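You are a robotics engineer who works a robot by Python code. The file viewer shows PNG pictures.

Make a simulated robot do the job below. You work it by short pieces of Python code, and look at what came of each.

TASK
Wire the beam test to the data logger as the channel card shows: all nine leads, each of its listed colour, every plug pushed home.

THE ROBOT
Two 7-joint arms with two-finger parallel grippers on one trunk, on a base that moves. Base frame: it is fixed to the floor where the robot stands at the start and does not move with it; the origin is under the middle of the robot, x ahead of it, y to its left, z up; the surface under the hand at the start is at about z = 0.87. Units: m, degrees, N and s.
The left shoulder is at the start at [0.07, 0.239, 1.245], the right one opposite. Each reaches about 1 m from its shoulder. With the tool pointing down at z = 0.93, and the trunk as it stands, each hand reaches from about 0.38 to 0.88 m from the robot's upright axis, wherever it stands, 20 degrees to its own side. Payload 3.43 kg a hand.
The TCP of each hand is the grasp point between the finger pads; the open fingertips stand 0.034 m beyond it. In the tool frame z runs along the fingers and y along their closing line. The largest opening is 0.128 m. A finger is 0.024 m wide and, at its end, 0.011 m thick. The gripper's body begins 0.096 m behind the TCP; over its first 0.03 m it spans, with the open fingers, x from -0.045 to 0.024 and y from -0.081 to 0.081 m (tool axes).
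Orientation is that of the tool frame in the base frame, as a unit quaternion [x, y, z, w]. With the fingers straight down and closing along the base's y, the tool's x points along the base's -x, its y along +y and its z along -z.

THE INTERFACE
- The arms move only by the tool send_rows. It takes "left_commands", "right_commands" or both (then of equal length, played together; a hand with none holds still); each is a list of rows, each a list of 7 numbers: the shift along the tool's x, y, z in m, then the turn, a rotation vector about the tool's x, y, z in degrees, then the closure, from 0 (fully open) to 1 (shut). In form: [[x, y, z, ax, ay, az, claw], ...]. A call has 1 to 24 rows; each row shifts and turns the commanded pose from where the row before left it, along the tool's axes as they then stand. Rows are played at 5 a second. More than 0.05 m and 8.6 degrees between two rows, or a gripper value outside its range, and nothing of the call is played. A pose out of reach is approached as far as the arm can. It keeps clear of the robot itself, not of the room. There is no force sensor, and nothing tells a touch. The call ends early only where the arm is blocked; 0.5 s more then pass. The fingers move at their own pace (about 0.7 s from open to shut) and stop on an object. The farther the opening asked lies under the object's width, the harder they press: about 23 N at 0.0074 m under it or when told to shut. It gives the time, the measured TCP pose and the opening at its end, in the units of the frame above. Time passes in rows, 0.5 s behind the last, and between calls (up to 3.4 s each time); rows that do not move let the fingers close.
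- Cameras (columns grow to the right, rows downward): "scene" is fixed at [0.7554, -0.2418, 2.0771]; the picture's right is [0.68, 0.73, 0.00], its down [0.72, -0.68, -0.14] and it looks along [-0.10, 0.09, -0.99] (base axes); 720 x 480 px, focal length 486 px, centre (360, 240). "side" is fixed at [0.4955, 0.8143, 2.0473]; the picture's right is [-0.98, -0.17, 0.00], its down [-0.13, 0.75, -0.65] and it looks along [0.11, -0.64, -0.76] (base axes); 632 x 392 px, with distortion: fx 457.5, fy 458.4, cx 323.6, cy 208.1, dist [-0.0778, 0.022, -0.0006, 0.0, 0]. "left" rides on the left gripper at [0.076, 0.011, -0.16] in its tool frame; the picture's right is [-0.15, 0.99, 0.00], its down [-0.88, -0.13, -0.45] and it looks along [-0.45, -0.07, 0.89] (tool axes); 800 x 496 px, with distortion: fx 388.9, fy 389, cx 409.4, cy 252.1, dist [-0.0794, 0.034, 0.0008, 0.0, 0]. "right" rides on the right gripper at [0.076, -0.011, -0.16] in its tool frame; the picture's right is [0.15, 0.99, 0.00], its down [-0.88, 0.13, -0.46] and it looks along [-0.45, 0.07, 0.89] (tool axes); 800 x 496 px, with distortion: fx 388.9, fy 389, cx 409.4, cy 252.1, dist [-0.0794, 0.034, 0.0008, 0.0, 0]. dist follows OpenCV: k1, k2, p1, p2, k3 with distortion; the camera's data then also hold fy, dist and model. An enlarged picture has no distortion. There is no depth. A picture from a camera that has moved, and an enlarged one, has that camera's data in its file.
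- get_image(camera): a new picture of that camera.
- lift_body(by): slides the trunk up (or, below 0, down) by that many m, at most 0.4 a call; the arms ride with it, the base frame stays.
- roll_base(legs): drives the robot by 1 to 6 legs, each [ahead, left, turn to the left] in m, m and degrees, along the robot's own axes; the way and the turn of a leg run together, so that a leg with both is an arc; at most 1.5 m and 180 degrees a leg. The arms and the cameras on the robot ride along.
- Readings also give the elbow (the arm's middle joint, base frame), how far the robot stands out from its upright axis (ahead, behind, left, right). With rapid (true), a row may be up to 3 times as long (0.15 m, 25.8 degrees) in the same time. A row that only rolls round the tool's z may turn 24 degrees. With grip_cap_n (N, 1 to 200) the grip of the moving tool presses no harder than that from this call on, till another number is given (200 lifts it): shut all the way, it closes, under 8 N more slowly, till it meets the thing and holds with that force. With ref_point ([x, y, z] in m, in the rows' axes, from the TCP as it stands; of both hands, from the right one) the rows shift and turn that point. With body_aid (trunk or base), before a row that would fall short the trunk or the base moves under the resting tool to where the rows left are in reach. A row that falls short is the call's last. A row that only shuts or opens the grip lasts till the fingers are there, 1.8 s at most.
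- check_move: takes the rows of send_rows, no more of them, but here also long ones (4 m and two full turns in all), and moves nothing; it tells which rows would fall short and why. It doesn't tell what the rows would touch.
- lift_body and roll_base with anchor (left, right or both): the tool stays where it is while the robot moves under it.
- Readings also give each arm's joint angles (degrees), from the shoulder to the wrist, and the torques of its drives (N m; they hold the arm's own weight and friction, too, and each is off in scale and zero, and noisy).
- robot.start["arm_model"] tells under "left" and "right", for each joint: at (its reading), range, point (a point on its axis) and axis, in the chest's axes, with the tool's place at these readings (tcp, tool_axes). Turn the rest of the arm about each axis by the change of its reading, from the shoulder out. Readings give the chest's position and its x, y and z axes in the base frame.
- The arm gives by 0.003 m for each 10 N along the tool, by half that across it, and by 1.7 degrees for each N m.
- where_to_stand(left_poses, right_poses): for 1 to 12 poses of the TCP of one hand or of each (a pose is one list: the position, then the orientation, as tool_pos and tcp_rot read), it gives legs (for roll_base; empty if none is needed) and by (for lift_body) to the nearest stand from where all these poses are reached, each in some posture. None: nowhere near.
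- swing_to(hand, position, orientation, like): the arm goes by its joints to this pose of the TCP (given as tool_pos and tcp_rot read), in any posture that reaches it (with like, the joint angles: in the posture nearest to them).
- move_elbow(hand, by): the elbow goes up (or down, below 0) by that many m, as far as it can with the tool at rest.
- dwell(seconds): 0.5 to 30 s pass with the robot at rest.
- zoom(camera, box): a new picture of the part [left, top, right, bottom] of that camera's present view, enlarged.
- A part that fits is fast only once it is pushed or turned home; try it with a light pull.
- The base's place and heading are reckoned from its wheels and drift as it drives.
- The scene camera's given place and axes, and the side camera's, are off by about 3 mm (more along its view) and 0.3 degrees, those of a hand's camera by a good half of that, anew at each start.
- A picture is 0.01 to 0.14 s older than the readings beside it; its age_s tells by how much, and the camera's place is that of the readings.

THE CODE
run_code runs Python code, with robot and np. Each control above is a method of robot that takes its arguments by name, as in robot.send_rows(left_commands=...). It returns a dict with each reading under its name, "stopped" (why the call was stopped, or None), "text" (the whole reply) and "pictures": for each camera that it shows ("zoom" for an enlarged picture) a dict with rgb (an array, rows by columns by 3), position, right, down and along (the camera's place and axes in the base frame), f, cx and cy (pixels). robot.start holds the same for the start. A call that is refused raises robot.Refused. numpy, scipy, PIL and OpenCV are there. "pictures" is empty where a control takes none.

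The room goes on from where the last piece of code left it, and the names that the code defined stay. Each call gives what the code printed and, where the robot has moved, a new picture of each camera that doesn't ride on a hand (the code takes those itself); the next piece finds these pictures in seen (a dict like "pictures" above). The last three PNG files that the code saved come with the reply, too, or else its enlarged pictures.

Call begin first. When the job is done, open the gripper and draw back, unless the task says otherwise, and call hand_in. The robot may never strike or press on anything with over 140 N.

Request:
begin()

```text
The code runs in /workdir/runs/start0.
time_s: 0.0
left_tool_pos: [0.5109, 0.1, 1.177]
left_tcp_rot: [0.0, 1.0, 0.0, 0.0]
left_gripper_width: 0.1277
left_joint angles: [102.8, 29.8, -78.7, 111.7, -73.0, 101.9, -95.1]
left_joint torques: [18.73, -0.32, 6.06, -4.76, 0.11, 0.27, -0.12]
left_elbow: [0.447, 0.4258, 1.3372]
right_tool_pos: [0.4561, -0.2555, 1.2317]
right_tcp_rot: [-0.001, 1.0, 0.0, -0.001]
right_gripper_width: 0.1279
right_joint angles: [100.4, 48.7, -63.2, 120.7, -64.6, 115.1, -100.6]
right_joint torques: [20.24, -2.41, 6.5, -2.81, -0.06, 0.07, -0.12]
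right_elbow: [0.3669, -0.5394, 1.3143]
trunk travel left (down, up): [-0.725, 0.215]
robot x, y, heading: [-0.0002, -0.0026, 0.3]
stands out: [0.56, 0.299, 0.496, 0.624]
chest position: [0.0033, -0.0005, 1.244]
chest axes: [[1.0, 0.0, -0.004], [0.0, 1.0, 0.0006], [0.004, -0.0006, 1.0]]
at 0 s; pictures: scene, side
```

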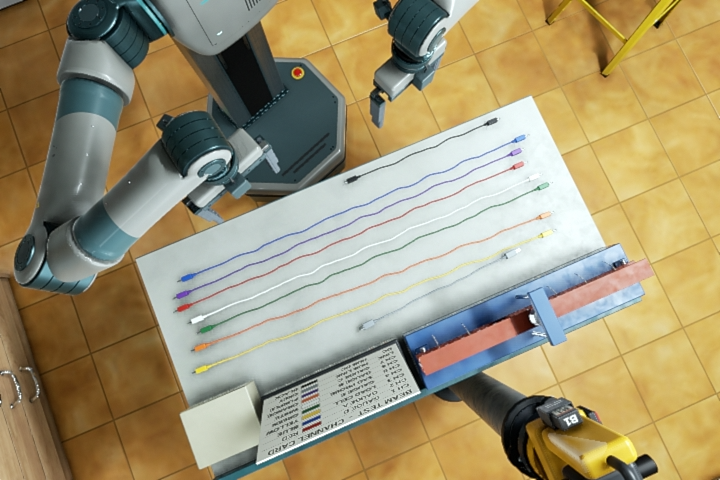

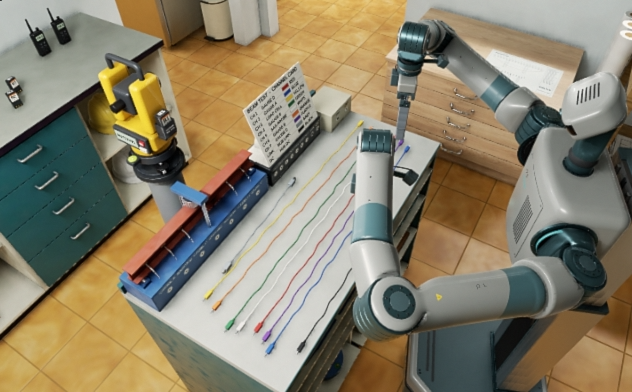

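```python
import json
from PIL import Image
print(robot.start.keys())
print(json.dumps(robot.start['arm_model'],default=str))
print([m for m in dir(robot) if not m.startswith('_')])
r=robot.zoom(camera='side',box=[235,55,355,185])
print(r['text'])
r=robot.zoom(camera='side',box=[110,140,290,320])
r=robot.get_image(camera='left')
Image.fromarray(r['pictures']['left']['rgb']).save('l.png')
print({k:v for k,v in r['pictures']['left'].items() if k!='rgb'})
```

```text
dict_keys(['stopped', 'text', 'time_s', 'left_tool_pos', 'left_tcp_rot', 'left_gripper_width', 'left_joint angles', 'left_joint torques', 'left_elbow', 'right_tool_pos', 'right_tcp_rot', 'right_gripper_width', 'right_joint angles', 'right_joint torques', 'right_elbow', 'trunk travel left (down, up)', 'robot x, y, heading', 'stands out', 'chest position', 'chest axes', 'pictures', 'arm_model'])
{"left": {"at": [102.78, 29.77, -78.69, 111.71, -73.01, 101.91, -95.14], "range": [[-66.0, 170.0], [-23.0, 147.0], [-147.0, 147.0], [2.0, 144.0], [-164.0, 164.0], [-115.0, 115.0], [-172.0, 172.0]], "point": [[0.065, 0.1641, 0.0005], [0.065, 0.2402, 0.0005], [0.1737, 0.304, 0.0255], [0.4414, 0.4252, 0.0939], [0.4816, 0.325, 0.1258], [0.5014, 0.102, 0.1733], [0.5018, 0.102, 0.1183]], "axis": [[0.0, -1.0, 0.0006], [-0.2251, 0.0006, 0.9743], [-0.8457, -0.4967, -0.195], [0.3156, -0.1708, -0.9334], [-0.0868, 0.9743, -0.2077], [0.9959, 0.0903, 0.0071], [-0.0072, 0.0007, 1.0]], "slides": [false, false, false, false, false, false, false], "tcp": [0.5031, 0.1018, -0.0627], "tool_axes": [[-1.0, -0.0007, -0.0072], [-0.0007, 1.0, -0.0007], [0.0072, -0.0007, -1.0]]}, "right": {"at": [100.38, 48.72, -63.19, 120.7, -64.64, 115.1, -100.64], "range": [[-66.0, 170.0], [-23.0, 147.0], [-147.0, 147.0], [2.0, 144.0], [-164.0, 164.0], [-115.0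, 115.0], [-172.0, 172.0]], "point": [[0.065, -0.1625, 0.0007], [0.065, -0.2387, 0.0008], [0.1483, -0.3353, 0.0164], [0.3616, -0.5414, 0.0715], [0.4071, -0.4568, 0.1301], [0.4447, -0.253, 0.2274], [0.4451, -0.253, 0.1724]], "axis": [[0.0, -1.0, 0.0006], [0.1841, -0.0006, -0.9829], [0.6484, -0.7515, 0.1219], [-0.4975, -0.2971, 0.815], [0.1644, 0.8902, 0.4248], [-0.9827, 0.1848, -0.007], [0.007, -0.0005, -1.0]], "slides": [false, false, false, false, false, false, false], "tcp": [0.4464, -0.2531, -0.0086], "tool_axes": [[-1.0, 0.0003, -0.007], [0.0003, 1.0, -0.0005], [0.007, -0.0005, -1.0]]}}
['Refused', 'start']
2.96 times; it has an f, cx and cy of its own
{'position': array([0.4361, 0.1112, 1.3365]), 'right': array([1.458e-01, 9.893e-01, 5.000e-04]), 'down': array([ 0.8812, -0.1301,  0.4545]), 'along': array([ 0.4497, -0.0659, -0.8907]), 'f': 388.9, 'cx': 409.4, 'cy': 252.1, 'fy': 389.0, 'dist': array([-0.0794,  0.034 ,  0.0008,  0.    ,  0.    ]), 'model': 'radial', 'age_s': 0.033}
at 0 s; pictures: l.png
```

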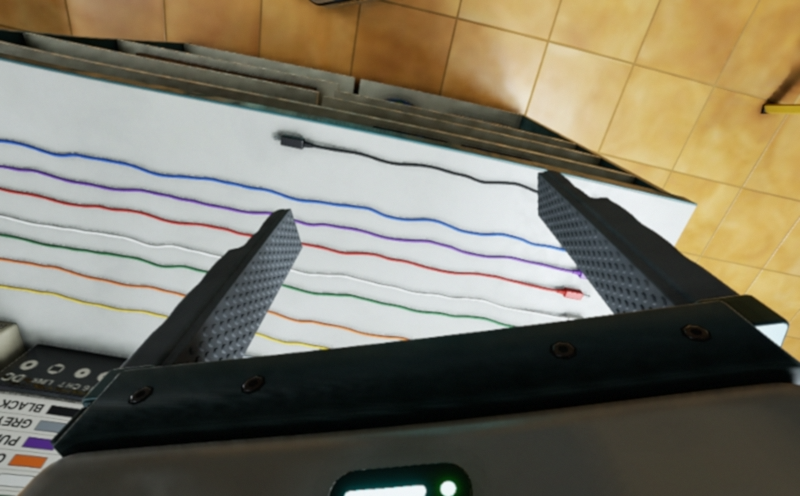

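```python
def Z(cam,box,name):
    r=robot.zoom(camera=cam,box=box)
    p=r['pictures']['zoom']
    Image.fromarray(p['rgb']).save(name)
    return p
p=Z('side',[235,55,355,185],'z1.png'); print(p['rgb'].shape, p['f'],p['cx'],p['cy'])
p=Z('side',[110,140,290,320],'z2.png')
p=Z('scene',[240,330,440,470],'z3.png')
```

```text
(389, 632, 3) 1356.4 401.8 457.8
at 0 s; pictures: z1.png, z2.png, z3.png
```

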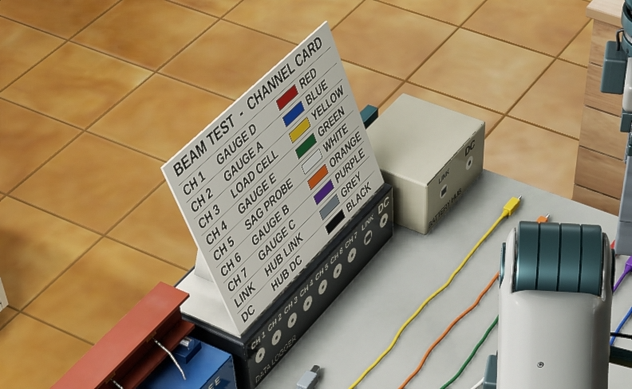

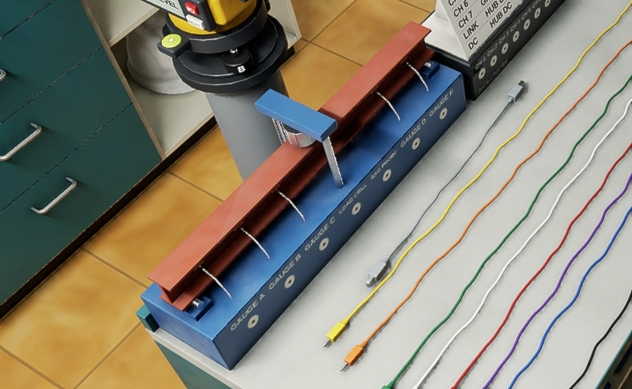

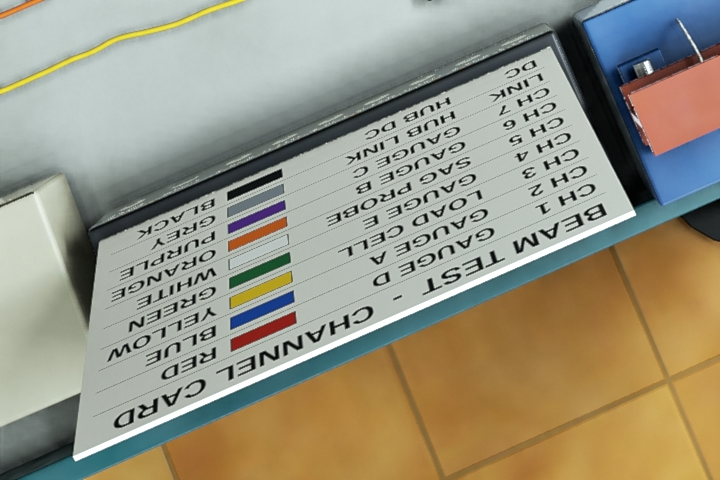

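```python
import cv2
from scipy.spatial.transform import Rotation as Rot
np.set_printoptions(precision=4,suppress=True,linewidth=160)
def ray(p,u,v):
    f=p['f'];fy=p.get('fy',f)
    if p.get('dist') is not None and np.any(p.get('dist')):
        K=np.array([[f,0,p['cx']],[0,fy,p['cy']],[0,0,1]])
        x,y=cv2.undistortPoints(np.array([[[u,v]]],float),K,np.array(p['dist']))[0,0]
    else:
        x,y=(u-p['cx'])/f,(v-p['cy'])/fy
    d=np.array(p['right'])*x+np.array(p['down'])*y+np.array(p['along'])
    return np.array(p['position'],float),d/np.linalg.norm(d)
def onz(p,u,v,z):
    o,d=ray(p,u,v); return o+d*(z-o[2])/d[2]
def proj(p,P):
    q=np.array(P)-np.array(p['position'])
    A=np.array([p['right'],p['down'],p['along']]).T
    c=np.linalg.solve(A,q); x,y=c[0]/c[2],c[1]/c[2]
    if p.get('dist') is not None:
        k1,k2,p1,p2,k3=p['dist']; r2=x*x+y*y; g=1+k1*r2+k2*r2*r2+k3*r2**3
        x,y=x*g+2*p1*x*y+p2*(r2+2*x*x),y*g+p1*(r2+2*y*y)+2*p2*x*y
    return np.array([p['f']*x+p['cx'],p.get('fy',p['f'])*y+p['cy']])
def tri(obs):
    A=np.zeros((3,3));b=np.zeros(3);rs=[]
    for p,u,v in obs:
        o,d=ray(p,u,v);M=np.eye(3)-np.outer(d,d);A+=M;b+=M@o;rs.append((o,M))
    P=np.linalg.solve(A,b)
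    return P,[round(float(np.linalg.norm(M@(P-o))),4) for o,M in rs]
S0=robot.start['pictures']['scene'];D0=robot.start['pictures']['side']
print({k:v for k,v in S0.items() if k!='rgb'})
for n,(u,v) in dict(nl=(532,96),nr=(137,258),fr=(213,478),blk1=(352,179),blk2=(492,122),blueR=(187,278),blueL=(519,139),yelR=(201,369),yelL=(546,234),greyR=(367,325),greyL=(513,253),rigR=(405,335),rigL=(620,243)).items():
    print(n,onz(S0,u,v,0.87))
pa=Z('scene',[150,260,290,385],'z1.png')
pb=Z('scene',[450,110,600,270],'z2.png')
pc=Z('side',[265,85,355,180],'z3.png')
```

```text
{'position': array([ 0.7554, -0.2418,  2.0771]), 'right': array([0.6833, 0.7301, 0.    ]), 'down': array([ 0.7233, -0.677 , -0.1364]), 'along': array([-0.0996,  0.0932, -0.9907]), 'f': 485.5, 'cx': 360.0, 'cy': 240.0, 'age_s': 0.106}
nl [0.6639 0.4602 0.87  ]
nr [ 0.2867 -0.5658  0.87  ]
fr [ 0.8103 -0.7665  0.87  ]
blk1 [ 0.5053 -0.0357  0.87  ]
blk2 [0.6424 0.3334 0.87  ]
blueR [ 0.4101 -0.5069  0.87  ]
blueL [0.7224 0.3517 0.87  ]
yelR [ 0.6012 -0.6247  0.87  ]
yelL [0.9424 0.2235 0.87  ]
greyR [ 0.7993 -0.2594  0.87  ]
greyL [0.9194 0.1286 0.87  ]
rigR [ 0.8803 -0.2081  0.87  ]
rigL [1.0851 0.3426 0.87  ]
at 0 s; pictures: z1.png, z2.png, z3.png
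```

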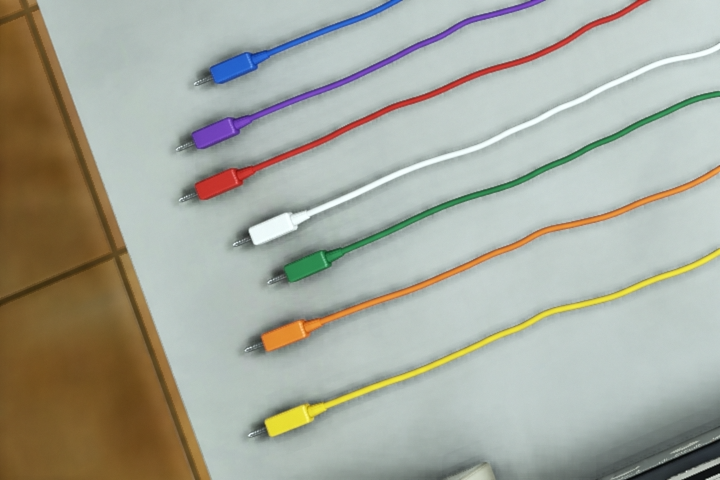

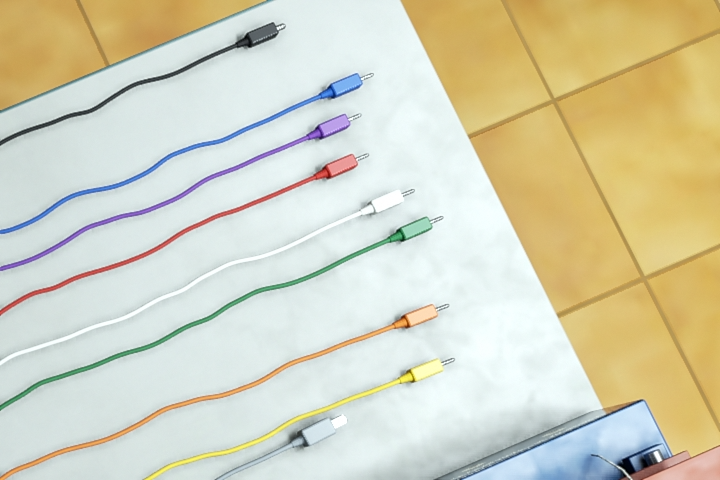

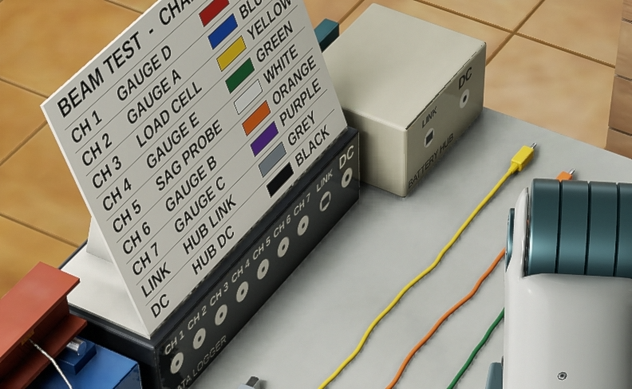

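```python
th=np.radians(-20.2)
EA=np.array([np.cos(th),np.sin(th),0]);EB=np.array([-np.sin(th),np.cos(th),0]);EZ=np.array([0,0,1.])
def ab(P): return np.array([P@EA,P@EB,P[2]])
for z in (0.1,0.2,0.3):
    print(z,[onz(S0,u,v,z) for u,v in [(345,98),(345,160),(300,192),(240,192)]])
# table corners by triangulation
print(tri([(S0,137,258),(D0,441,143)]))
print(tri([(S0,492,122),(D0,301,347)]))
print(tri([(S0,546,234),(D0,208,295)]))
print(tri([(S0,201,369),(D0,360,123)]))
for u,v in [(177,362),(199,338),(221,315),(242,291),(263,268),(283,246),(303,224),(325,201),(347,177),(430,137),(465,98)]:
    o,d=ray(pc,u,v)
    for a in (0.875,):
        P=o+d*(a-o@EA)/(d@EA); print(ab(P))
print(ab(onz(pc,405,197,0.87)),ab(onz(pc,358,200,0.87)))
pd=Z('scene',[170,340,290,420],'z1.png')
pe=Z('scene',[330,280,450,360],'z2.png')
pf=Z('scene',[320,140,410,200],'z3.png')
```

```text
0.1 [array([0.0645, 0.3168, 0.1   ]), array([0.2655, 0.1302, 0.1   ]), array([ 0.2384, -0.1004,  0.1   ]), array([ 0.0675, -0.2829,  0.1   ])]
0.2 [array([0.0994, 0.2886, 0.2   ]), array([0.2903, 0.1114, 0.2   ]), array([ 0.2645, -0.1075,  0.2   ]), array([ 0.1023, -0.2808,  0.2   ])]
0.3 [array([0.1344, 0.2603, 0.3   ]), array([0.3151, 0.0926, 0.3   ]), array([ 0.2907, -0.1147,  0.3   ]), array([ 0.1371, -0.2788,  0.3   ])]
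(array([ 0.2828, -0.5672,  0.8685]), [0.0032, 0.0032])
(array([0.6429, 0.3302, 0.8766]), [0.0002, 0.0002])
(array([0.9421, 0.2222, 0.8738]), [0.0002, 0.0002])
(array([ 0.602 , -0.6228,  0.8761]), [0.0001, 0.0001])
[0.875  0.0717 0.9361]
[0.875  0.0387 0.9359]
[0.875  0.005  0.9346]
[ 0.875  -0.0282  0.9356]
[ 0.875  -0.0621  0.9355]
[ 0.875  -0.0951  0.9355]
[ 0.875  -0.1288  0.9355]
[ 0.875  -0.1668  0.9342]
[ 0.875  -0.2058  0.9339]
[ 0.875  -0.3658  0.8695]
[ 0.875  -0.439   0.8687]
[ 0.8515 -0.274   0.87  ] [ 0.8882 -0.2475  0.87  ]
at 0 s; pictures: z1.png, z2.png, z3.png
```

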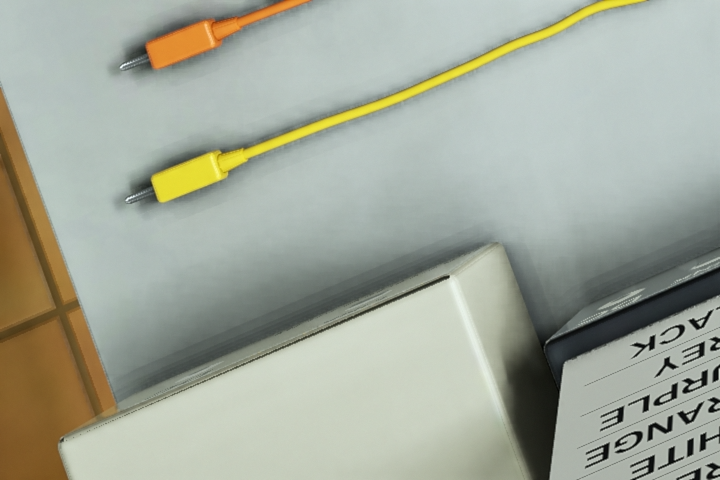

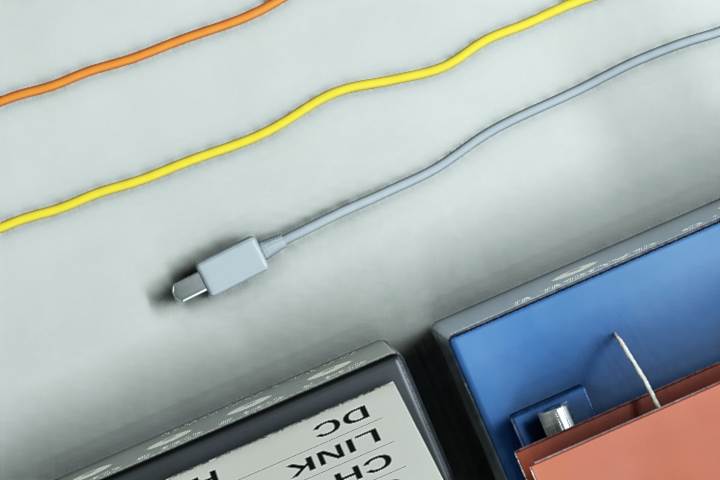

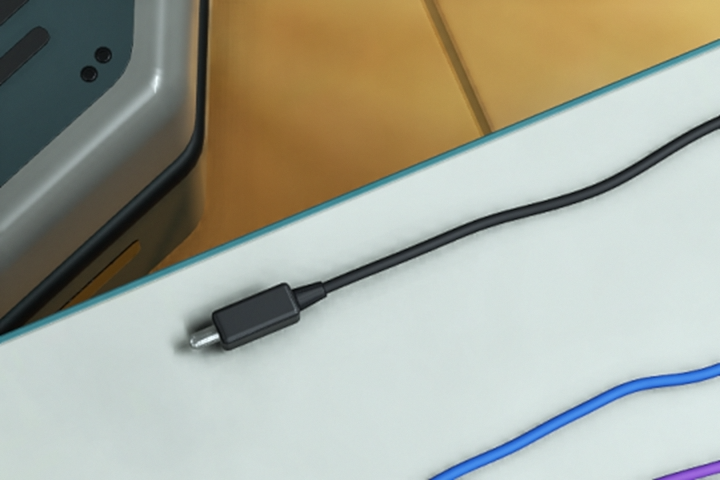

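```python
r=robot.roll_base(legs=[[0,0,-20.5],[0.07,0.09,0]])
print(r['text'])
LAST=r
```

```text
time_s: 3.2
left_tool_pos: [0.6107, -0.0231, 1.1788]
left_tcp_rot: [0.174, 0.985, 0.001, 0.0]
left_gripper_width: 0.1277
left_joint angles: [102.8, 29.8, -78.7, 111.6, -73.0, 102.0, -95.2]
left_joint torques: [17.81, -1.56, 5.74, -5.53, -0.11, 0.4, -0.22]
left_elbow: [0.6636, 0.3045, 1.3378]
right_tool_pos: [0.4359, -0.3359, 1.231]
right_tcp_rot: [0.176, 0.984, 0.001, -0.002]
right_gripper_width: 0.1279
right_joint angles: [100.4, 48.7, -63.2, 120.6, -64.6, 115.1, -100.7]
right_joint torques: [19.5, -2.71, 6.13, -3.21, -0.16, 0.0, -0.2]
right_elbow: [0.2551, -0.5726, 1.3142]
trunk travel left (down, up): [-0.725, 0.215]
robot x, y, heading: [0.0969, 0.0604, -20.2]
stands out: [0.56, 0.299, 0.495, 0.624]
chest position: [0.1001, 0.0578, 1.2447]
chest axes: [[0.9386, -0.345, -0.0036], [0.345, 0.9386, 0.001], [0.003, -0.0022, 1.0]]
at 3 s; pictures: scene, side
```

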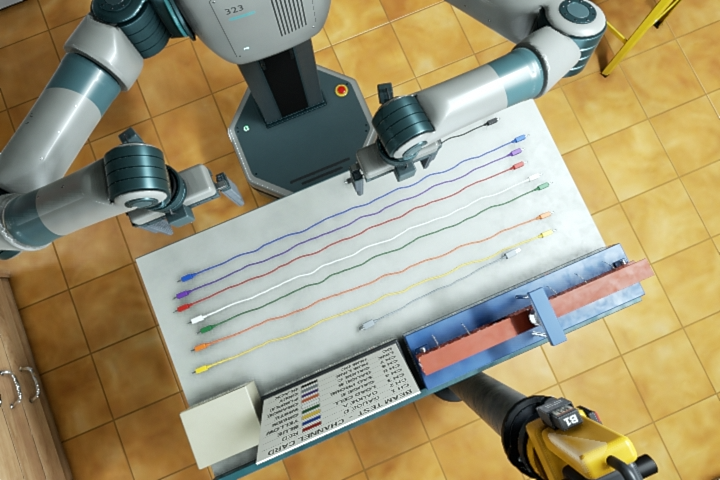

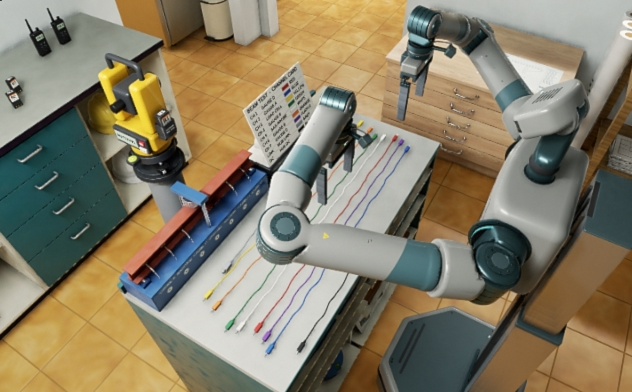

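```python
RT=np.array([EA,EB,EZ]).T   # table->base
ST={}
def upd(r):
    global LAST
    LAST=r
    for h in ('left','right'):
        if h+'_tool_pos' in r:
            ST[h]=(RT.T@np.array(r[h+'_tool_pos']),RT.T@Rot.from_quat(r[h+'_tcp_rot']).as_matrix())
    if r.get('stopped'): print('STOPPED',r['stopped'])
    return r
upd(LAST)
print(LAST['left_tool_pos'],LAST['left_tcp_rot'],type(LAST['left_tcp_rot']))
CMD={h:(ST[h][0].copy(),ST[h][1].copy()) for h in ST}
CLAW={'left':0.,'right':0.}
def ori(yaw,tilt,roll=0):
    ps,ph=np.radians(yaw),np.radians(tilt)
    f=np.array([np.cos(ps),np.sin(ps),0]);y=np.array([-np.sin(ps),np.cos(ps),0])
    z=np.sin(ph)*f-np.cos(ph)*EZ
    R=np.array([np.cross(y,z),y,z]).T
    return Rot.from_rotvec(f*np.radians(roll)).as_matrix()@R
def ytr(R):
    y=R[:,1];yaw=np.degrees(np.arctan2(-y[0],y[1]));f=np.array([np.cos(np.radians(yaw)),np.sin(np.radians(yaw)),0])
    return np.round([yaw,np.degrees(np.arctan2(R[:,2]@f,-R[2,2])),np.degrees(np.arcsin(y[2]))],2)
def mkrows(p0,R0,p1,R1,claw,step=0.03,astep=7,n=None):
    rv=Rot.from_matrix(R0.T@R1).as_rotvec()
    if n is None: n=max(1,int(np.ceil(np.linalg.norm(p1-p0)/step-1e-9)),int(np.ceil(np.degrees(np.linalg.norm(rv))/astep-1e-9)))
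    rows=[];R=R0.copy();dR=Rot.from_rotvec(rv/n).as_matrix()
    for i in range(n):
        rows.append([float(v) for v in list(R.T@((p1-p0)/n))+list(np.degrees(rv/n))+[claw]]);R=R@dR
    return rows
def play(h,rows,**kw):
    for i in range(0,len(rows),24):
        r=upd(robot.send_rows(**{h+'_commands':rows[i:i+24]},**kw))
        if r.get('stopped'):
            CMD[h]=(ST[h][0].copy(),ST[h][1].copy())
            raise RuntimeError('stopped '+str(r['stopped'])+'\n'+r['text'])
    return r
def move(h,p=None,R=None,claw=None,step=0.03,astep=7,**kw):
    p0,R0=CMD[h]
    p=p0 if p is None else np.array(p,float);R=R0 if R is None else R
    if claw is not None: CLAW[h]=claw
    r=play(h,mkrows(p0,R0,p,R,CLAW[h],step,astep),**kw)
    CMD[h]=(p.copy(),R.copy())
    return r
def check(h,p,R):
    p0,R0=CMD[h]
    rows=mkrows(p0,R0,np.array(p,float),R,CLAW[h],n=8)
    return robot.check_move(**{h+'_commands':rows})['text']
def show(h=None):
    for k in ([h] if h else ['left','right']):
        print(k,ST[k][0],ytr(ST[k][1]),'cmd',CMD[k][0],ytr(CMD[k][1]),'w',LAST[k+'_gripper_width'],'q',LAST[k+'_joint angles'],'elb',RT.T@np.array(LAST[k+'_elbow']))
def toT(p):
    p=dict(p)
    for k in ('position','right','down','along'): p[k]=RT.T@np.array(p[k])
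    return p
def img(cam,name=None):
    p=toT(robot.get_image(camera=cam)['pictures'][cam])
    if name: Image.fromarray(p['rgb']).save(name)
    return p
def Z(cam,box,name=None):
    p=toT(robot.zoom(camera=cam,box=[int(round(v)) for v in box])['pictures']['zoom'])
    if name: Image.fromarray(p['rgb']).save(name)
    return p
def W(w): return float(1-w/0.128)
show()
print(check('left',[0.70,0.40,1.08],ori(0,20)))
print(check('right',[0.70,-0.10,1.08],ori(0,20)))
move('left',[0.70,0.40,1.08],ori(0,20))
move('right',[0.70,-0.10,1.08],ori(0,20))
show()
L1=img('left','l.png');R1=img('right','r.png')
```

```text
[0.6107, -0.0231, 1.1788] [0.174, 0.985, 0.001, 0.0] <class 'list'>
left [0.5811 0.1892 1.1788] [ 0.16 -0.02  0.11] cmd [0.5811 0.1892 1.1788] [ 0.16 -0.02  0.11] w 0.1277 q [102.8, 29.8, -78.7, 111.6, -73.0, 102.0, -95.2] elb [0.5176 0.5149 1.3378]
right [ 0.5251 -0.1647  1.231 ] [-0.08 -0.25  0.07] cmd [ 0.5251 -0.1647  1.231 ] [-0.08 -0.25  0.07] w 0.1279 q [100.4, 48.7, -63.2, 120.6, -64.6, 115.1, -100.7] elb [ 0.4371 -0.4493  1.3142]
every row is in reach
every row is in reach
left [0.6994 0.4026 1.079 ] [-0.3  19.93 -0.14] cmd [0.7  0.4  1.08] [-0. 20.  0.] w 0.1277 q [93.1, 55.8, -84.2, 112.6, -101.8, 85.9, -123.5] elb [0.4071 0.6674 1.2625]
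right [ 0.7003 -0.0982  1.0815] [-0.06 19.91 -0.19] cmd [ 0.7  -0.1   1.08] [-0. 20.  0.] w 0.1279 q [93.1, 41.2, -84.0, 113.2, -103.9, 90.2, -108.7] elb [ 0.4804 -0.4045  1.264 ]
at 9 s; pictures: scene, side, l.png, r.png
```

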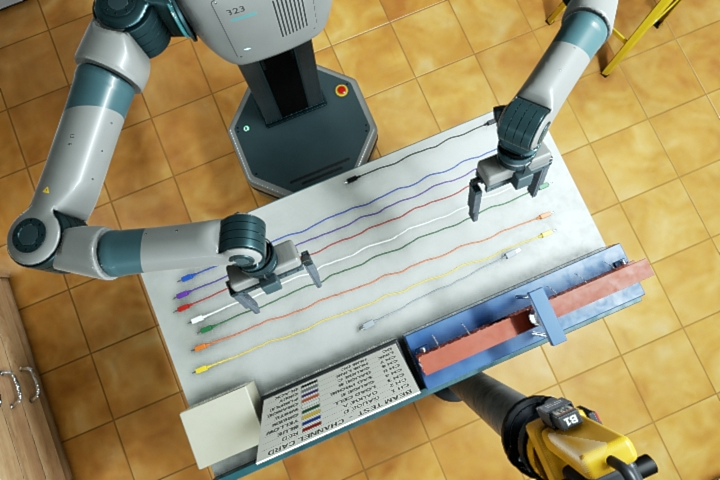

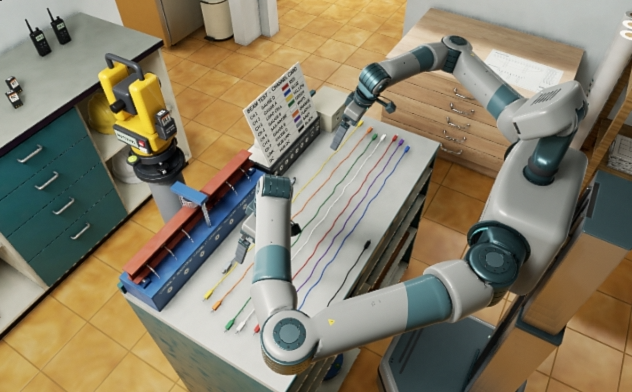

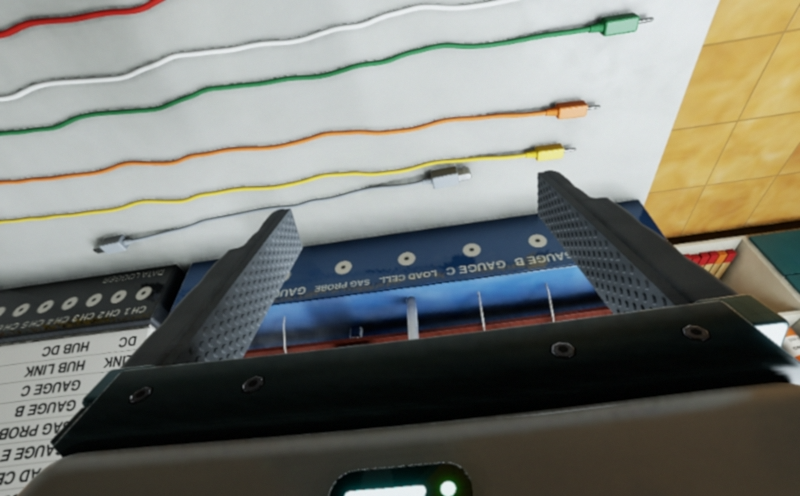

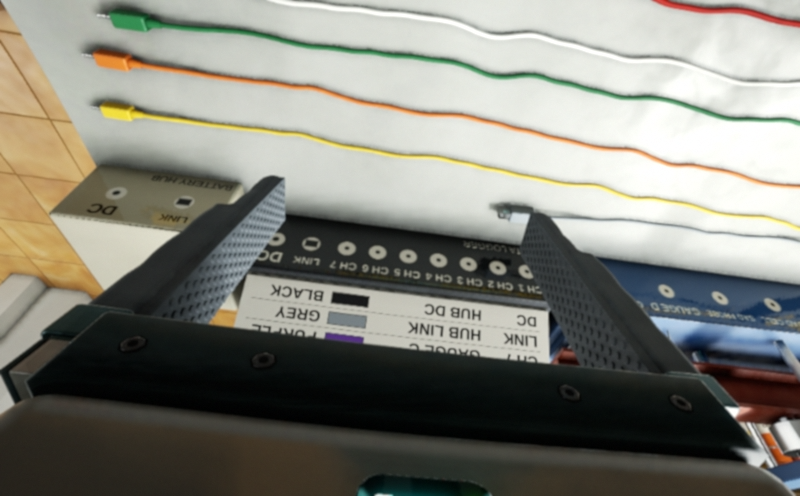

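```python
import time
t=time.time()
move('left',[0.76,0.40,0.99],ori(0,35))
move('right',[0.76,-0.10,0.99],ori(0,35))
print(time.time()-t);t=time.time()
show()
L2=img('left','l.png');R2=img('right','r.png')
print(time.time()-t)
def ona(p,u,v,a):
    o,d=ray(p,u,v); return o+d*(a-o[0])/d[0]
for u,v in [(116,192),(184,201),(311,243),(347,248),(378,252),(408,256),(438,260),(468,264),(498,268),(526,271),(666,290),(719,297),(772,305)]:
    print(ona(R1,u,v,0.885))
for u,v in [(343,267),(406,258),(471,250),(537,240)]:
    print(ona(L1,u,v,0.885))
c=proj(R2,ona(R1,311,243,0.885))
Z('right',[c[0]-66,c[1]-41,c[0]+66,c[1]+41],'z.png')
```

```text
1.4049899578094482
left [0.7587 0.4005 0.9893] [-0.38 34.81 -0.19] cmd [0.76 0.4  0.99] [-0. 35.  0.] w 0.1277 q [82.8, 55.4, -89.0, 111.9, -126.4, 68.8, -116.9] elb [0.4066 0.6654 1.2073]
right [ 0.7601 -0.098   0.9906] [ 0.23 35.01 -0.11] cmd [ 0.76 -0.1   0.99] [-0. 35.  0.] w 0.1279 q [83.8, 41.2, -90.2, 112.4, -130.1, 77.4, -104.5] elb [ 0.4809 -0.4069  1.2027]
3.077547073364258
[ 0.885  -0.4223  0.8819]
[ 0.885  -0.3437  0.8819]
[ 0.885  -0.1888  0.9205]
[ 0.885  -0.1499  0.9208]
[ 0.885  -0.1163  0.9206]
[ 0.885  -0.0835  0.9206]
[ 0.885  -0.0505  0.9207]
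[ 0.885  -0.0169  0.9207]
[0.885  0.0171 0.9207]
[0.885  0.0496 0.9196]
[0.885  0.2217 0.9201]
[0.885  0.2916 0.92  ]
[0.885  0.3619 0.9215]
[0.885  0.3093 0.9177]
[0.885  0.3799 0.9168]
[0.885  0.4509 0.9177]
[0.885  0.5227 0.916 ]
at 12 s; pictures: scene, side, l.png, r.png, z.png
```

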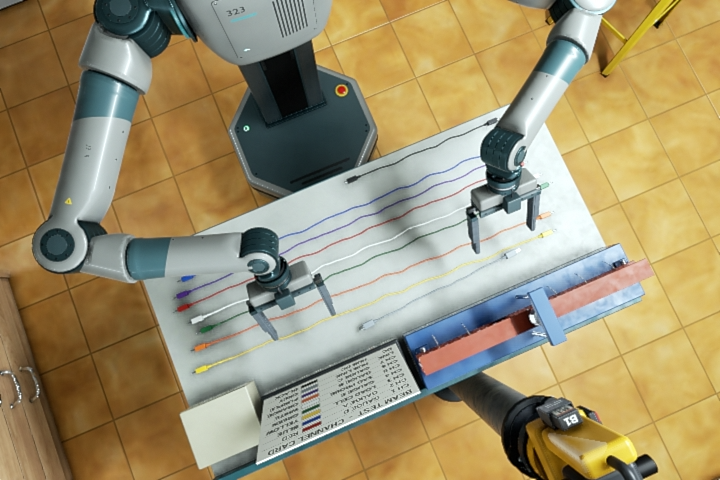

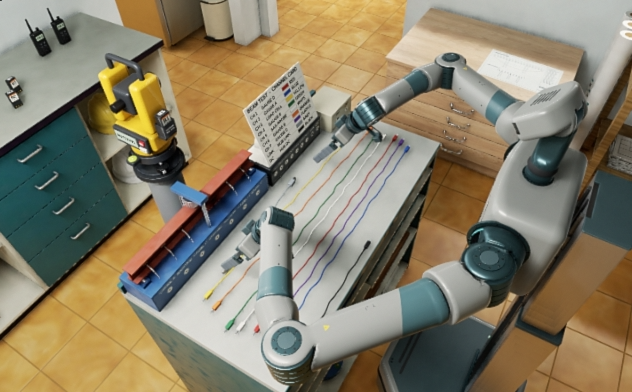

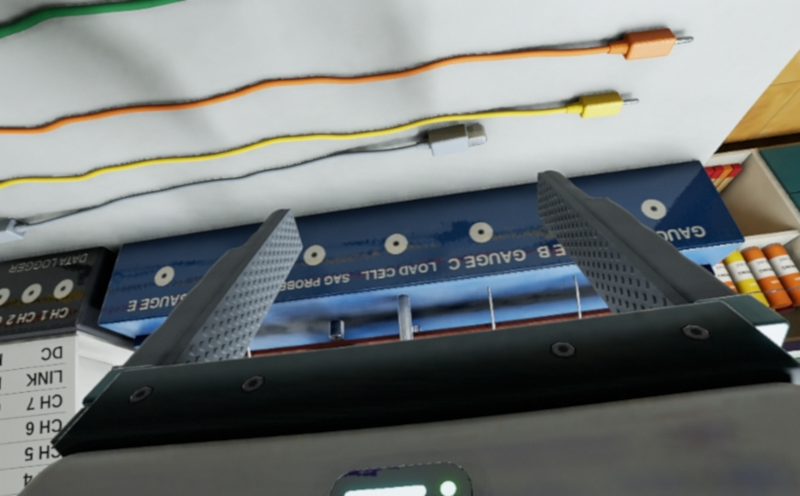

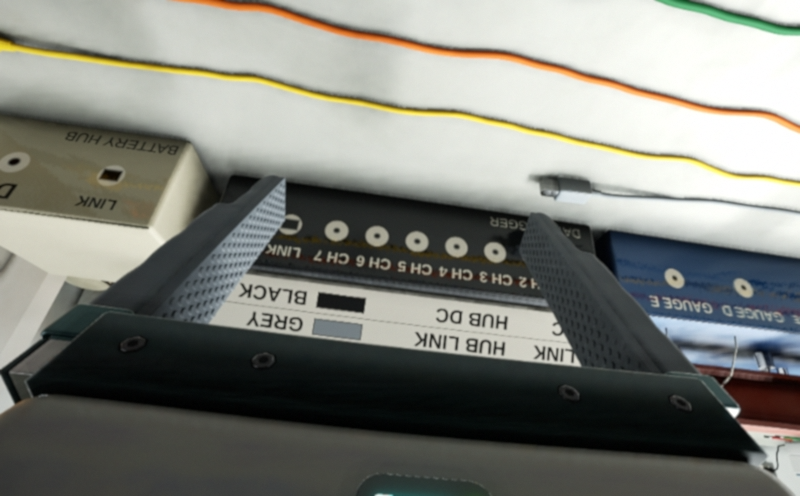

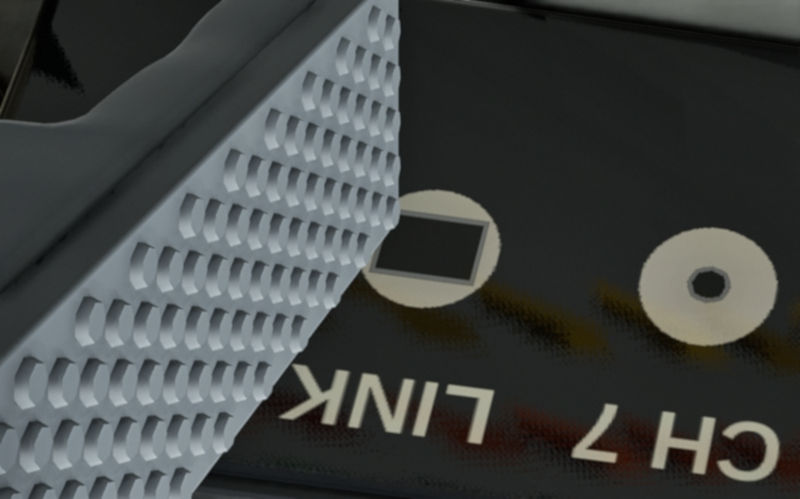

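```python
SK={'CH%d'%(i+1):np.array([0.885,0.0505-0.0335*i,0.9207]) for i in range(7)}
SK['LINK']=np.array([0.885,-0.1888,0.9207]);SK['DC']=np.array([0.885,-0.228,0.9207])
for i,n in enumerate(['GA','GB','GC','LC','SP','GD','GE']): SK[n]=np.array([0.885,0.593-0.0712*i,0.918])
P,e=tri([(R1,116,192),(R2,14,161)]);print(P,e);SK['HDC']=P
P,e=tri([(R1,184,201),(R2,111,174)]);print(P,e);SK['HLINK']=P
print(tri([(R1,347,248),(R2,336,230)]),tri([(L1,406,258),(L2,395,243)]))
def projN(p,P):
    q=np.asarray(P)-p['position']
    A=np.array([p['right'],p['down'],p['along']]).T
    c=q@np.linalg.inv(A).T; x,y=c[...,0]/c[...,2],c[...,1]/c[...,2]
    if p.get('dist') is not None:
        k1,k2,p1,p2,k3=p['dist']; r2=x*x+y*y; g=1+k1*r2+k2*r2*r2+k3*r2**3
        x,y=x*g+2*p1*x*y+p2*(r2+2*x*x),y*g+p1*(r2+2*y*y)+2*p2*x*y
    return np.stack([p['f']*x+p['cx'],p.get('fy',p['f'])*y+p['cy']],-1)
def warp(p,C,eu,ev,w,h,s=10):
    # plane picture centred on C; s px per mm; pixel centres at +0.5
    U,V=np.meshgrid((np.arange(w)-w/2+0.5)/s/1000,(np.arange(h)-h/2+0.5)/s/1000)
    uv=projN(p,np.asarray(C)+U[...,None]*np.asarray(eu)+V[...,None]*np.asarray(ev)).astype(np.float32)-0.5
    return cv2.remap(p['rgb'],uv[...,0],uv[...,1],cv2.INTER_LINEAR)
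def zoomat(cam,full,P,k=6,name=None):
    c=projN(full,P);H,Wd=full['rgb'].shape[:2];w,h=Wd/k/2,H/k/2
    c[0]=np.clip(c[0],w,Wd-w);c[1]=np.clip(c[1],h,H-h)
    return Z(cam,[c[0]-w,c[1]-h,c[0]+w,c[1]+h],name)
def ring(p,S,size=360):
    im=warp(p,S,[0,-1,0],[0,0,-1],size,size)
    g=cv2.GaussianBlur(im.astype(np.float32).mean(2),(0,0),1.2)
    best=None
    lo,hi=np.percentile(g,30),np.percentile(g,95)
    m=(g>(lo+hi)/2).astype(np.uint8)
    m=cv2.morphologyEx(m,cv2.MORPH_CLOSE,np.ones((3,3)))
    cs,_=cv2.findContours(m,cv2.RETR_LIST,cv2.CHAIN_APPROX_NONE)
    for c in cs:
        if len(c)<250: continue
        (x,y),(d1,d2),an=cv2.fitEllipse(c)
        if not(120<d1<230 and d2<240 and d2/d1<1.15): continue
        q=c[:,0,:]-[x,y];a_=np.radians(an);q=q@np.array([[np.cos(a_),-np.sin(a_)],[np.sin(a_),np.cos(a_)]])
        res=np.std(np.hypot(q[:,0]/d1*2,q[:,1]/d2*2))*d1/2
        if res<1.6 and (best is None or np.hypot(x-size/2,y-size/2)<best[0]): best=(np.hypot(x-size/2,y-size/2),x,y,d1,d2,res)
    if best is None: return None,im
    _,x,y,d1,d2,res=best
    return (S+np.array([0,-(x+0.5-size/2),-(y+0.5-size/2)])/1e4,d1/10,d2/10,res),im
OBS=[]
def collect(h,names,tag=''):
    full=img(h);ims=[]
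    for n in names:
        c=projN(full,SK[n])
        if not(25<c[0]<775 and 25<c[1]<300): continue
        p=zoomat(h,full,SK[n],k=5)
        res,im=ring(p,SK[n]);ims.append(im[::2,::2])
        if res is None: print(n,'-',end='; ');continue
        A=np.array([p['right'],p['down'],p['along']]).T
        d=np.linalg.solve(A,res[0]-p['position'])
        OBS.append(dict(h=h,n=n,pos=p['position'],A=A,d=d/np.linalg.norm(d),tag=tag,q=LAST[h+'_joint angles']))
        print(n,np.round(res[0][1:]*1000,1),round(res[1],1),round(res[2],1),end='; ')
    print()
    return ims
a=collect('right',list(SK),'r0');b=collect('left',list(SK),'l0')
Image.fromarray(np.hstack(a[:7])).save('a.png');Image.fromarray(np.hstack(b[:7])).save('b.png')
```

```text
[ 0.8568 -0.3925  0.9123] [0.001, 0.001]
[ 0.8572 -0.3215  0.9118] [0.001, 0.001]
(array([ 0.8917, -0.1499,  0.9148]), [0.0009, 0.0009]) (array([0.8831, 0.3798, 0.9185]), [0.0003, 0.0003])
CH1 -; CH2 -; CH3 [-14.4 919. ] 18.7 18.8; CH4 [-47.7 919.1] 18.7 18.8; CH5 [-81.  919.1] 18.7 18.8; CH6 [-114.2  919.2] 18.7 18.7; CH7 [-147.4  919.2] 18.7 18.8; LINK -; DC -; GD -; GE -; HLINK -; 
CH1 -; GA [593.1 917.6] 18.9 19.1; GB -; GC [450.9 918.1] 18.8 18.9; LC [380.3 918.3] 18.6 18.7; SP [310.  918.5] 18.5 18.7; GD -; GE [170.4 919. ] 18.4 18.6;
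at 12 s; pictures: a.png, b.png
```

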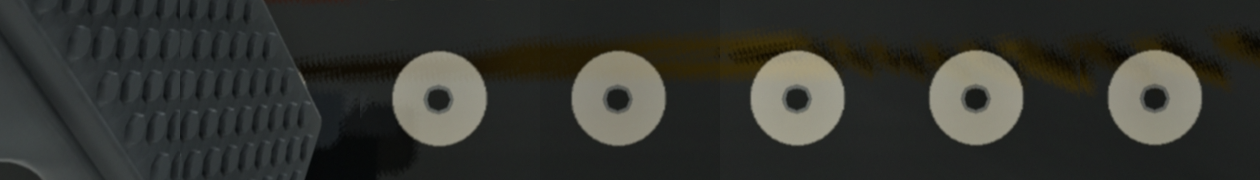

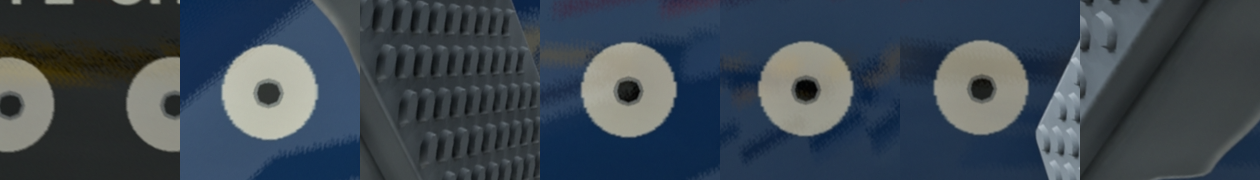

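```python
t=time.time()
for i,(p,y,tl) in enumerate([([0.80,-0.01,0.96],0,22),([0.78,-0.06,1.02],-30,15),([0.78,-0.17,0.97],25,35),([0.80,-0.19,0.96],0,22),([0.77,-0.29,0.97],-25,35),([0.77,-0.35,0.96],0,22),([0.76,-0.38,1.04],25,12)]):
    move('right',p,ori(y,tl));show('right')
    collect('right',list(SK),'r%d'%(i+1))
print(time.time()-t)
```

```text
right [ 0.8006 -0.0084  0.963 ] [-0.09 22.01  0.07] cmd [ 0.8  -0.01  0.96] [-0. 22.  0.] w 0.1279 q [83.8, 25.2, -89.3, 90.8, -116.2, 79.1, -112.0] elb [ 0.5384 -0.2992  1.1988]
CH1 [ 53.7 921.7] 18.6 18.7; CH2 [ 20.4 921.9] 18.6 18.8; CH3 [-12.7 921.9] 18.6 18.7; CH4 [-45.7 922. ] 18.6 18.7; CH5 [-78.7 922.1] 18.6 18.7; CH6 -; CH7 -; LINK [-182.5  922.4] 18.5 18.7; DC [-220.2  922.5] 18.6 18.8; 
right [ 0.7804 -0.0593  1.0213] [-30.15  14.97   0.31] cmd [ 0.78 -0.06  1.02] [-30.  15.   0.] w 0.1279 q [88.1, 26.7, -85.1, 89.1, -107.0, 94.1, -88.6] elb [ 0.5378 -0.3142  1.2337]
CH1 [ 53.2 919.1] 18.8 19.1; CH2 -; CH3 -; CH4 [-47.2 919.4] 18.7 18.9; CH5 [-80.5 919.4] 18.7 18.9; CH6 [-113.8  919.5] 18.7 18.9; CH7 [-147.1  919.6] 18.7 18.9; LINK [-185.2  919.7] 18.7 18.9; GE -; HLINK -; 
right [ 0.7805 -0.1687  0.9728] [25.02 35.2   0.03] cmd [ 0.78 -0.17  0.97] [25. 35.  0.] w 0.1279 q [80.1, 52.8, -87.5, 104.7, -115.8, 55.4, -146.7] elb [ 0.4181 -0.4696  1.1936]
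CH3 [-18.2 917.8] 18.7 18.9; CH4 [-51.5 917.8] 18.7 18.8; CH5 [-84.8 917.9] 18.7 18.8; CH6 [-118.1  918.1] 18.7 18.8; CH7 [-151.4  918.1] 18.7 18.8; LINK [-189.6  918.2] 18.7 18.8; DC -; HLINK [-319.2  912.5] 19.5 19.7; 
right [ 0.8001 -0.1884  0.9619] [ 0.11 22.15 -0.06] cmd [ 0.8  -0.19  0.96] [-0. 22.  0.] w 0.1279 q [83.5, 44.5, -89.2, 94.5, -112.5, 72.6, -127.0] elb [ 0.4649 -0.4267  1.206 ]
CH5 -; CH6 [-117.9  921. ] 18.5 18.6; CH7 [-150.8  921.1] 18.5 18.5; LINK [-188.5  921.2] 18.5 18.6; DC [-226.1  921.2] 18.6 18.7; HDC [-389.7  913.8] 19.4 19.5; HLINK -; 
right [ 0.7703 -0.2896  0.9717] [-24.76  35.08   0.16] cmd [ 0.77 -0.29  0.97] [-25.  35.   0.] w 0.1279 q [80.9, 54.3, -89.3, 106.5, -132.1, 78.5, -97.5] elb [ 0.4134 -0.477   1.1976]
CH6 [-117.2  917.8] 18.8 18.8; CH7 [-150.6  917.8] 18.7 18.9; LINK -; DC -; HDC [-390.5  912.6] 19.4 19.6; HLINK [-319.3  912.5] 19.5 19.7; 
right [ 0.7692 -0.3493  0.9627] [-0.09 22.12  0.09] cmd [ 0.77 -0.35  0.96] [-0. 22.  0.] w 0.1279 q [82.8, 60.4, -88.7, 93.4, -106.9, 66.7, -143.6] elb [ 0.3779 -0.5034  1.2158]
HDC [-387.6  913.8] 19.3 19.4; HLINK [-316.6  913.4] 19.3 19.5; 
right [ 0.7629 -0.3708  1.0197] [18.16 14.84 -0.54] cmd [ 0.76 -0.38  1.04] [25. 12.  0.] w 0.1279 q [89.5, 59.9, -88.7, 85.6, -92.9, 76.0, -172.3] elb [ 0.3814 -0.5026  1.2446]
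HDC [-387.   910.8] 19.5 19.6; HLINK -; 
54.00984787940979
at 23 s; pictures: scene, side, 104_zoom.png, 107_zoom.png, 108_zoom.png
```

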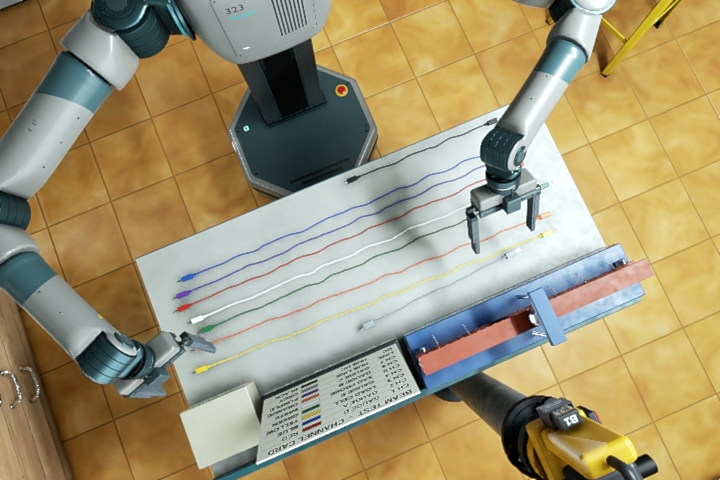

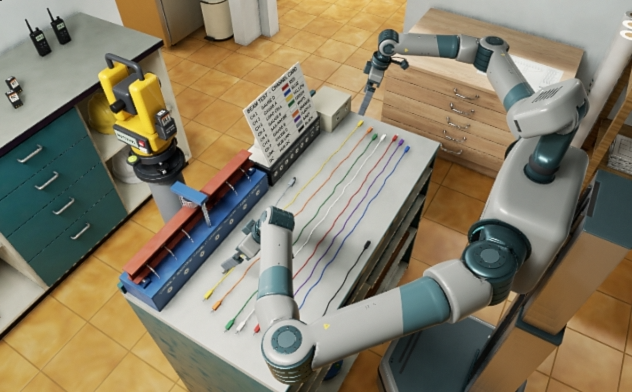

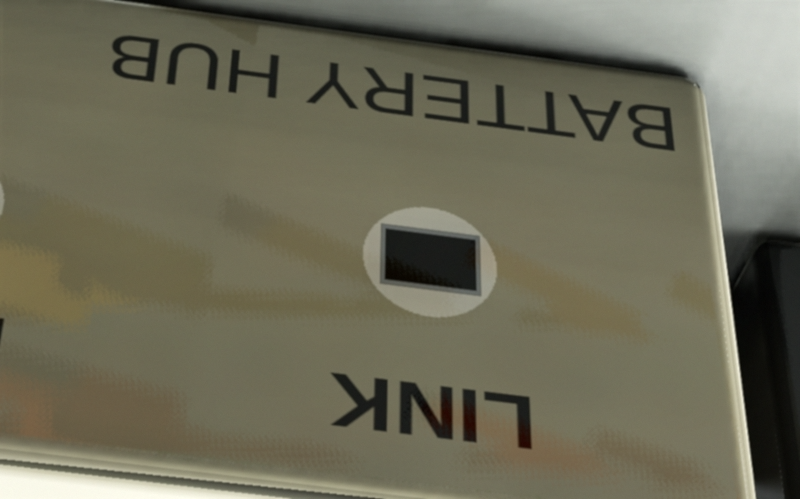

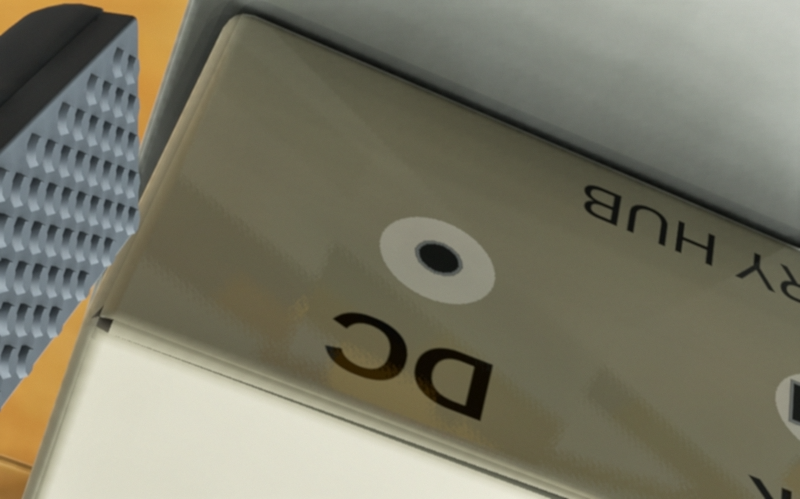

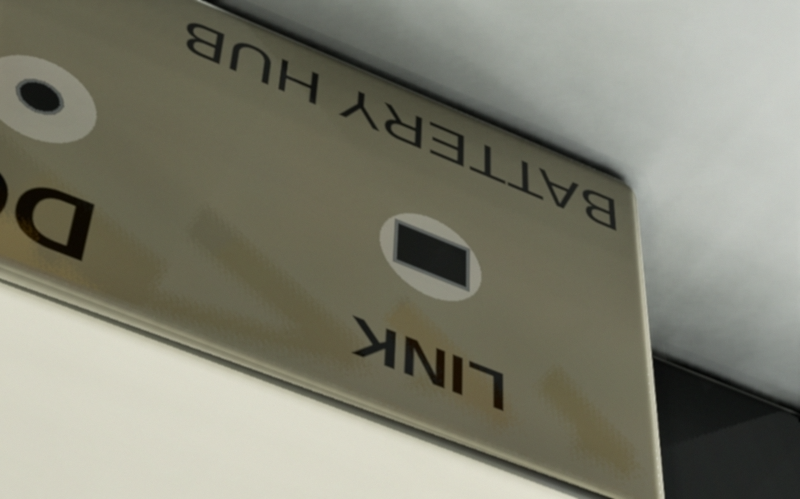

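```python
t=time.time()
for i,(p,y,tl) in enumerate([([0.80,0.56,0.96],0,22),([0.77,0.54,1.02],-25,15),([0.78,0.45,0.97],25,35),([0.80,0.38,0.96],0,22),([0.77,0.30,0.97],-25,35),([0.80,0.21,0.96],0,22),([0.76,0.20,1.04],25,12),([0.78,0.06,0.97],-15,25)]):
    move('left',p,ori(y,tl));show('left')
    collect('left',list(SK),'l%d'%(i+1))
print(time.time()-t)
```

```text
left [0.7993 0.561  0.959 ] [-0.17 21.74 -0.43] cmd [0.8  0.56 0.96] [-0. 22.  0.] w 0.1277 q [82.1, 58.1, -87.8, 83.2, -103.2, 65.0, -152.5] elb [0.3892 0.6772 1.2129]
GA [596.  918.2] 18.5 18.7; GB [525.7 918.6] 18.6 18.8; GC -; 
left [0.7786 0.5477 1.0013] [-17.62  17.1    0.51] cmd [0.77 0.54 1.02] [-25.  15.   0.] w 0.1277 q [93.1, 58.7, -97.5, 84.1, -90.8, 68.1, -172.0] elb [0.3905 0.6768 1.258 ]
GA [596.2 919. ] 18.5 18.7; GB [526.  919.6] 18.6 18.8; GC [456. 920.] 18.5 18.6; 
left [0.8019 0.4593 0.9538] [32.41 36.68 -1.51] cmd [0.78 0.45 0.97] [25. 35.  0.] w 0.1277 q [87.2, 47.9, -101.5, 99.4, -132.2, 75.0, -85.3] elb [0.4498 0.6246 1.2263]
GA [591.8 916.2] 19.0 19.1; GB [520.3 916.7] 18.7 19.0; GC [449.2 917. ] 18.8 18.9; LC [378.4 917.3] 18.6 18.7; SP [308.  917.7] 18.5 18.7; 
left [0.8313 0.392  0.9452] [ 7.29 23.88 -0.56] cmd [0.8  0.38 0.96] [-0. 22.  0.] w 0.1277 q [88.1, 42.4, -100.0, 87.7, -111.7, 64.6, -120.4] elb [0.475  0.595  1.2292]
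GA [592.6 917. ] 19.0 19.3; GB -; GC [449.4 918. ] 18.7 18.9; LC [378.7 918.5] 18.6 18.7; SP -; GD [238.8 919.4] 18.3 18.6; GE [169.8 919.9] 18.2 18.5; 
left [0.8111 0.3092 0.9537] [-17.61  37.12   0.39] cmd [0.77 0.3  0.97] [-25.  35.   0.] w 0.1277 q [85.8, 44.9, -99.7, 101.1, -125.2, 51.9, -127.6] elb [0.4648 0.6103 1.2199]
GC [449.5 917.5] 18.6 18.7; LC -; SP [309.6 918.1] 18.4 18.5; GD [240.2 918.5] 18.3 18.5; GE -; 
left [0.8529 0.2242 0.9457] [ 7.24 23.91 -0.78] cmd [0.8  0.21 0.96] [-0. 22.  0.] w 0.1277 q [87.5, 24.0, -98.3, 80.5, -113.4, 70.2, -109.9] elb [0.5427 0.4762 1.2218]
CH1 -; CH2 -; LC -; SP -; GD [234.8 918.4] 18.5 18.7; GE -; 
left [0.8106 0.2086 1.0253] [32.43 13.39 -1.21] cmd [0.76 0.2  1.04] [25. 12.  0.] w 0.1277 q [93.1, 21.1, -93.1, 79.2, -100.4, 87.4, -88.9] elb [0.551  0.4532 1.2661]
CH1 -; CH2 -; CH3 -; LC [378.3 917. ] 18.9 19.3; SP [306.4 917.7] 18.9 19.2; GD [235.  918.5] 18.8 19.0; GE [164.  919.2] 18.6 18.9; 
left [0.8509 0.0718 0.9581] [-7.61 27.01  0.14] cmd [0.78 0.06 0.97] [-15.  25.   0.] w 0.1277 q [87.7, 10.2, -98.0, 74.3, -114.4, 67.3, -116.7] elb [0.5682 0.3745 1.2208]
CH1 -; CH2 -; CH3 -; CH4 -; CH5 -; CH6 -; CH7 -; GD [233.  918.4] 18.6 18.8; GE -; 
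57.63009238243103
at 37 s; pictures: scene, side, 168_zoom.png, 169_zoom.png, 170_zoom.png
```

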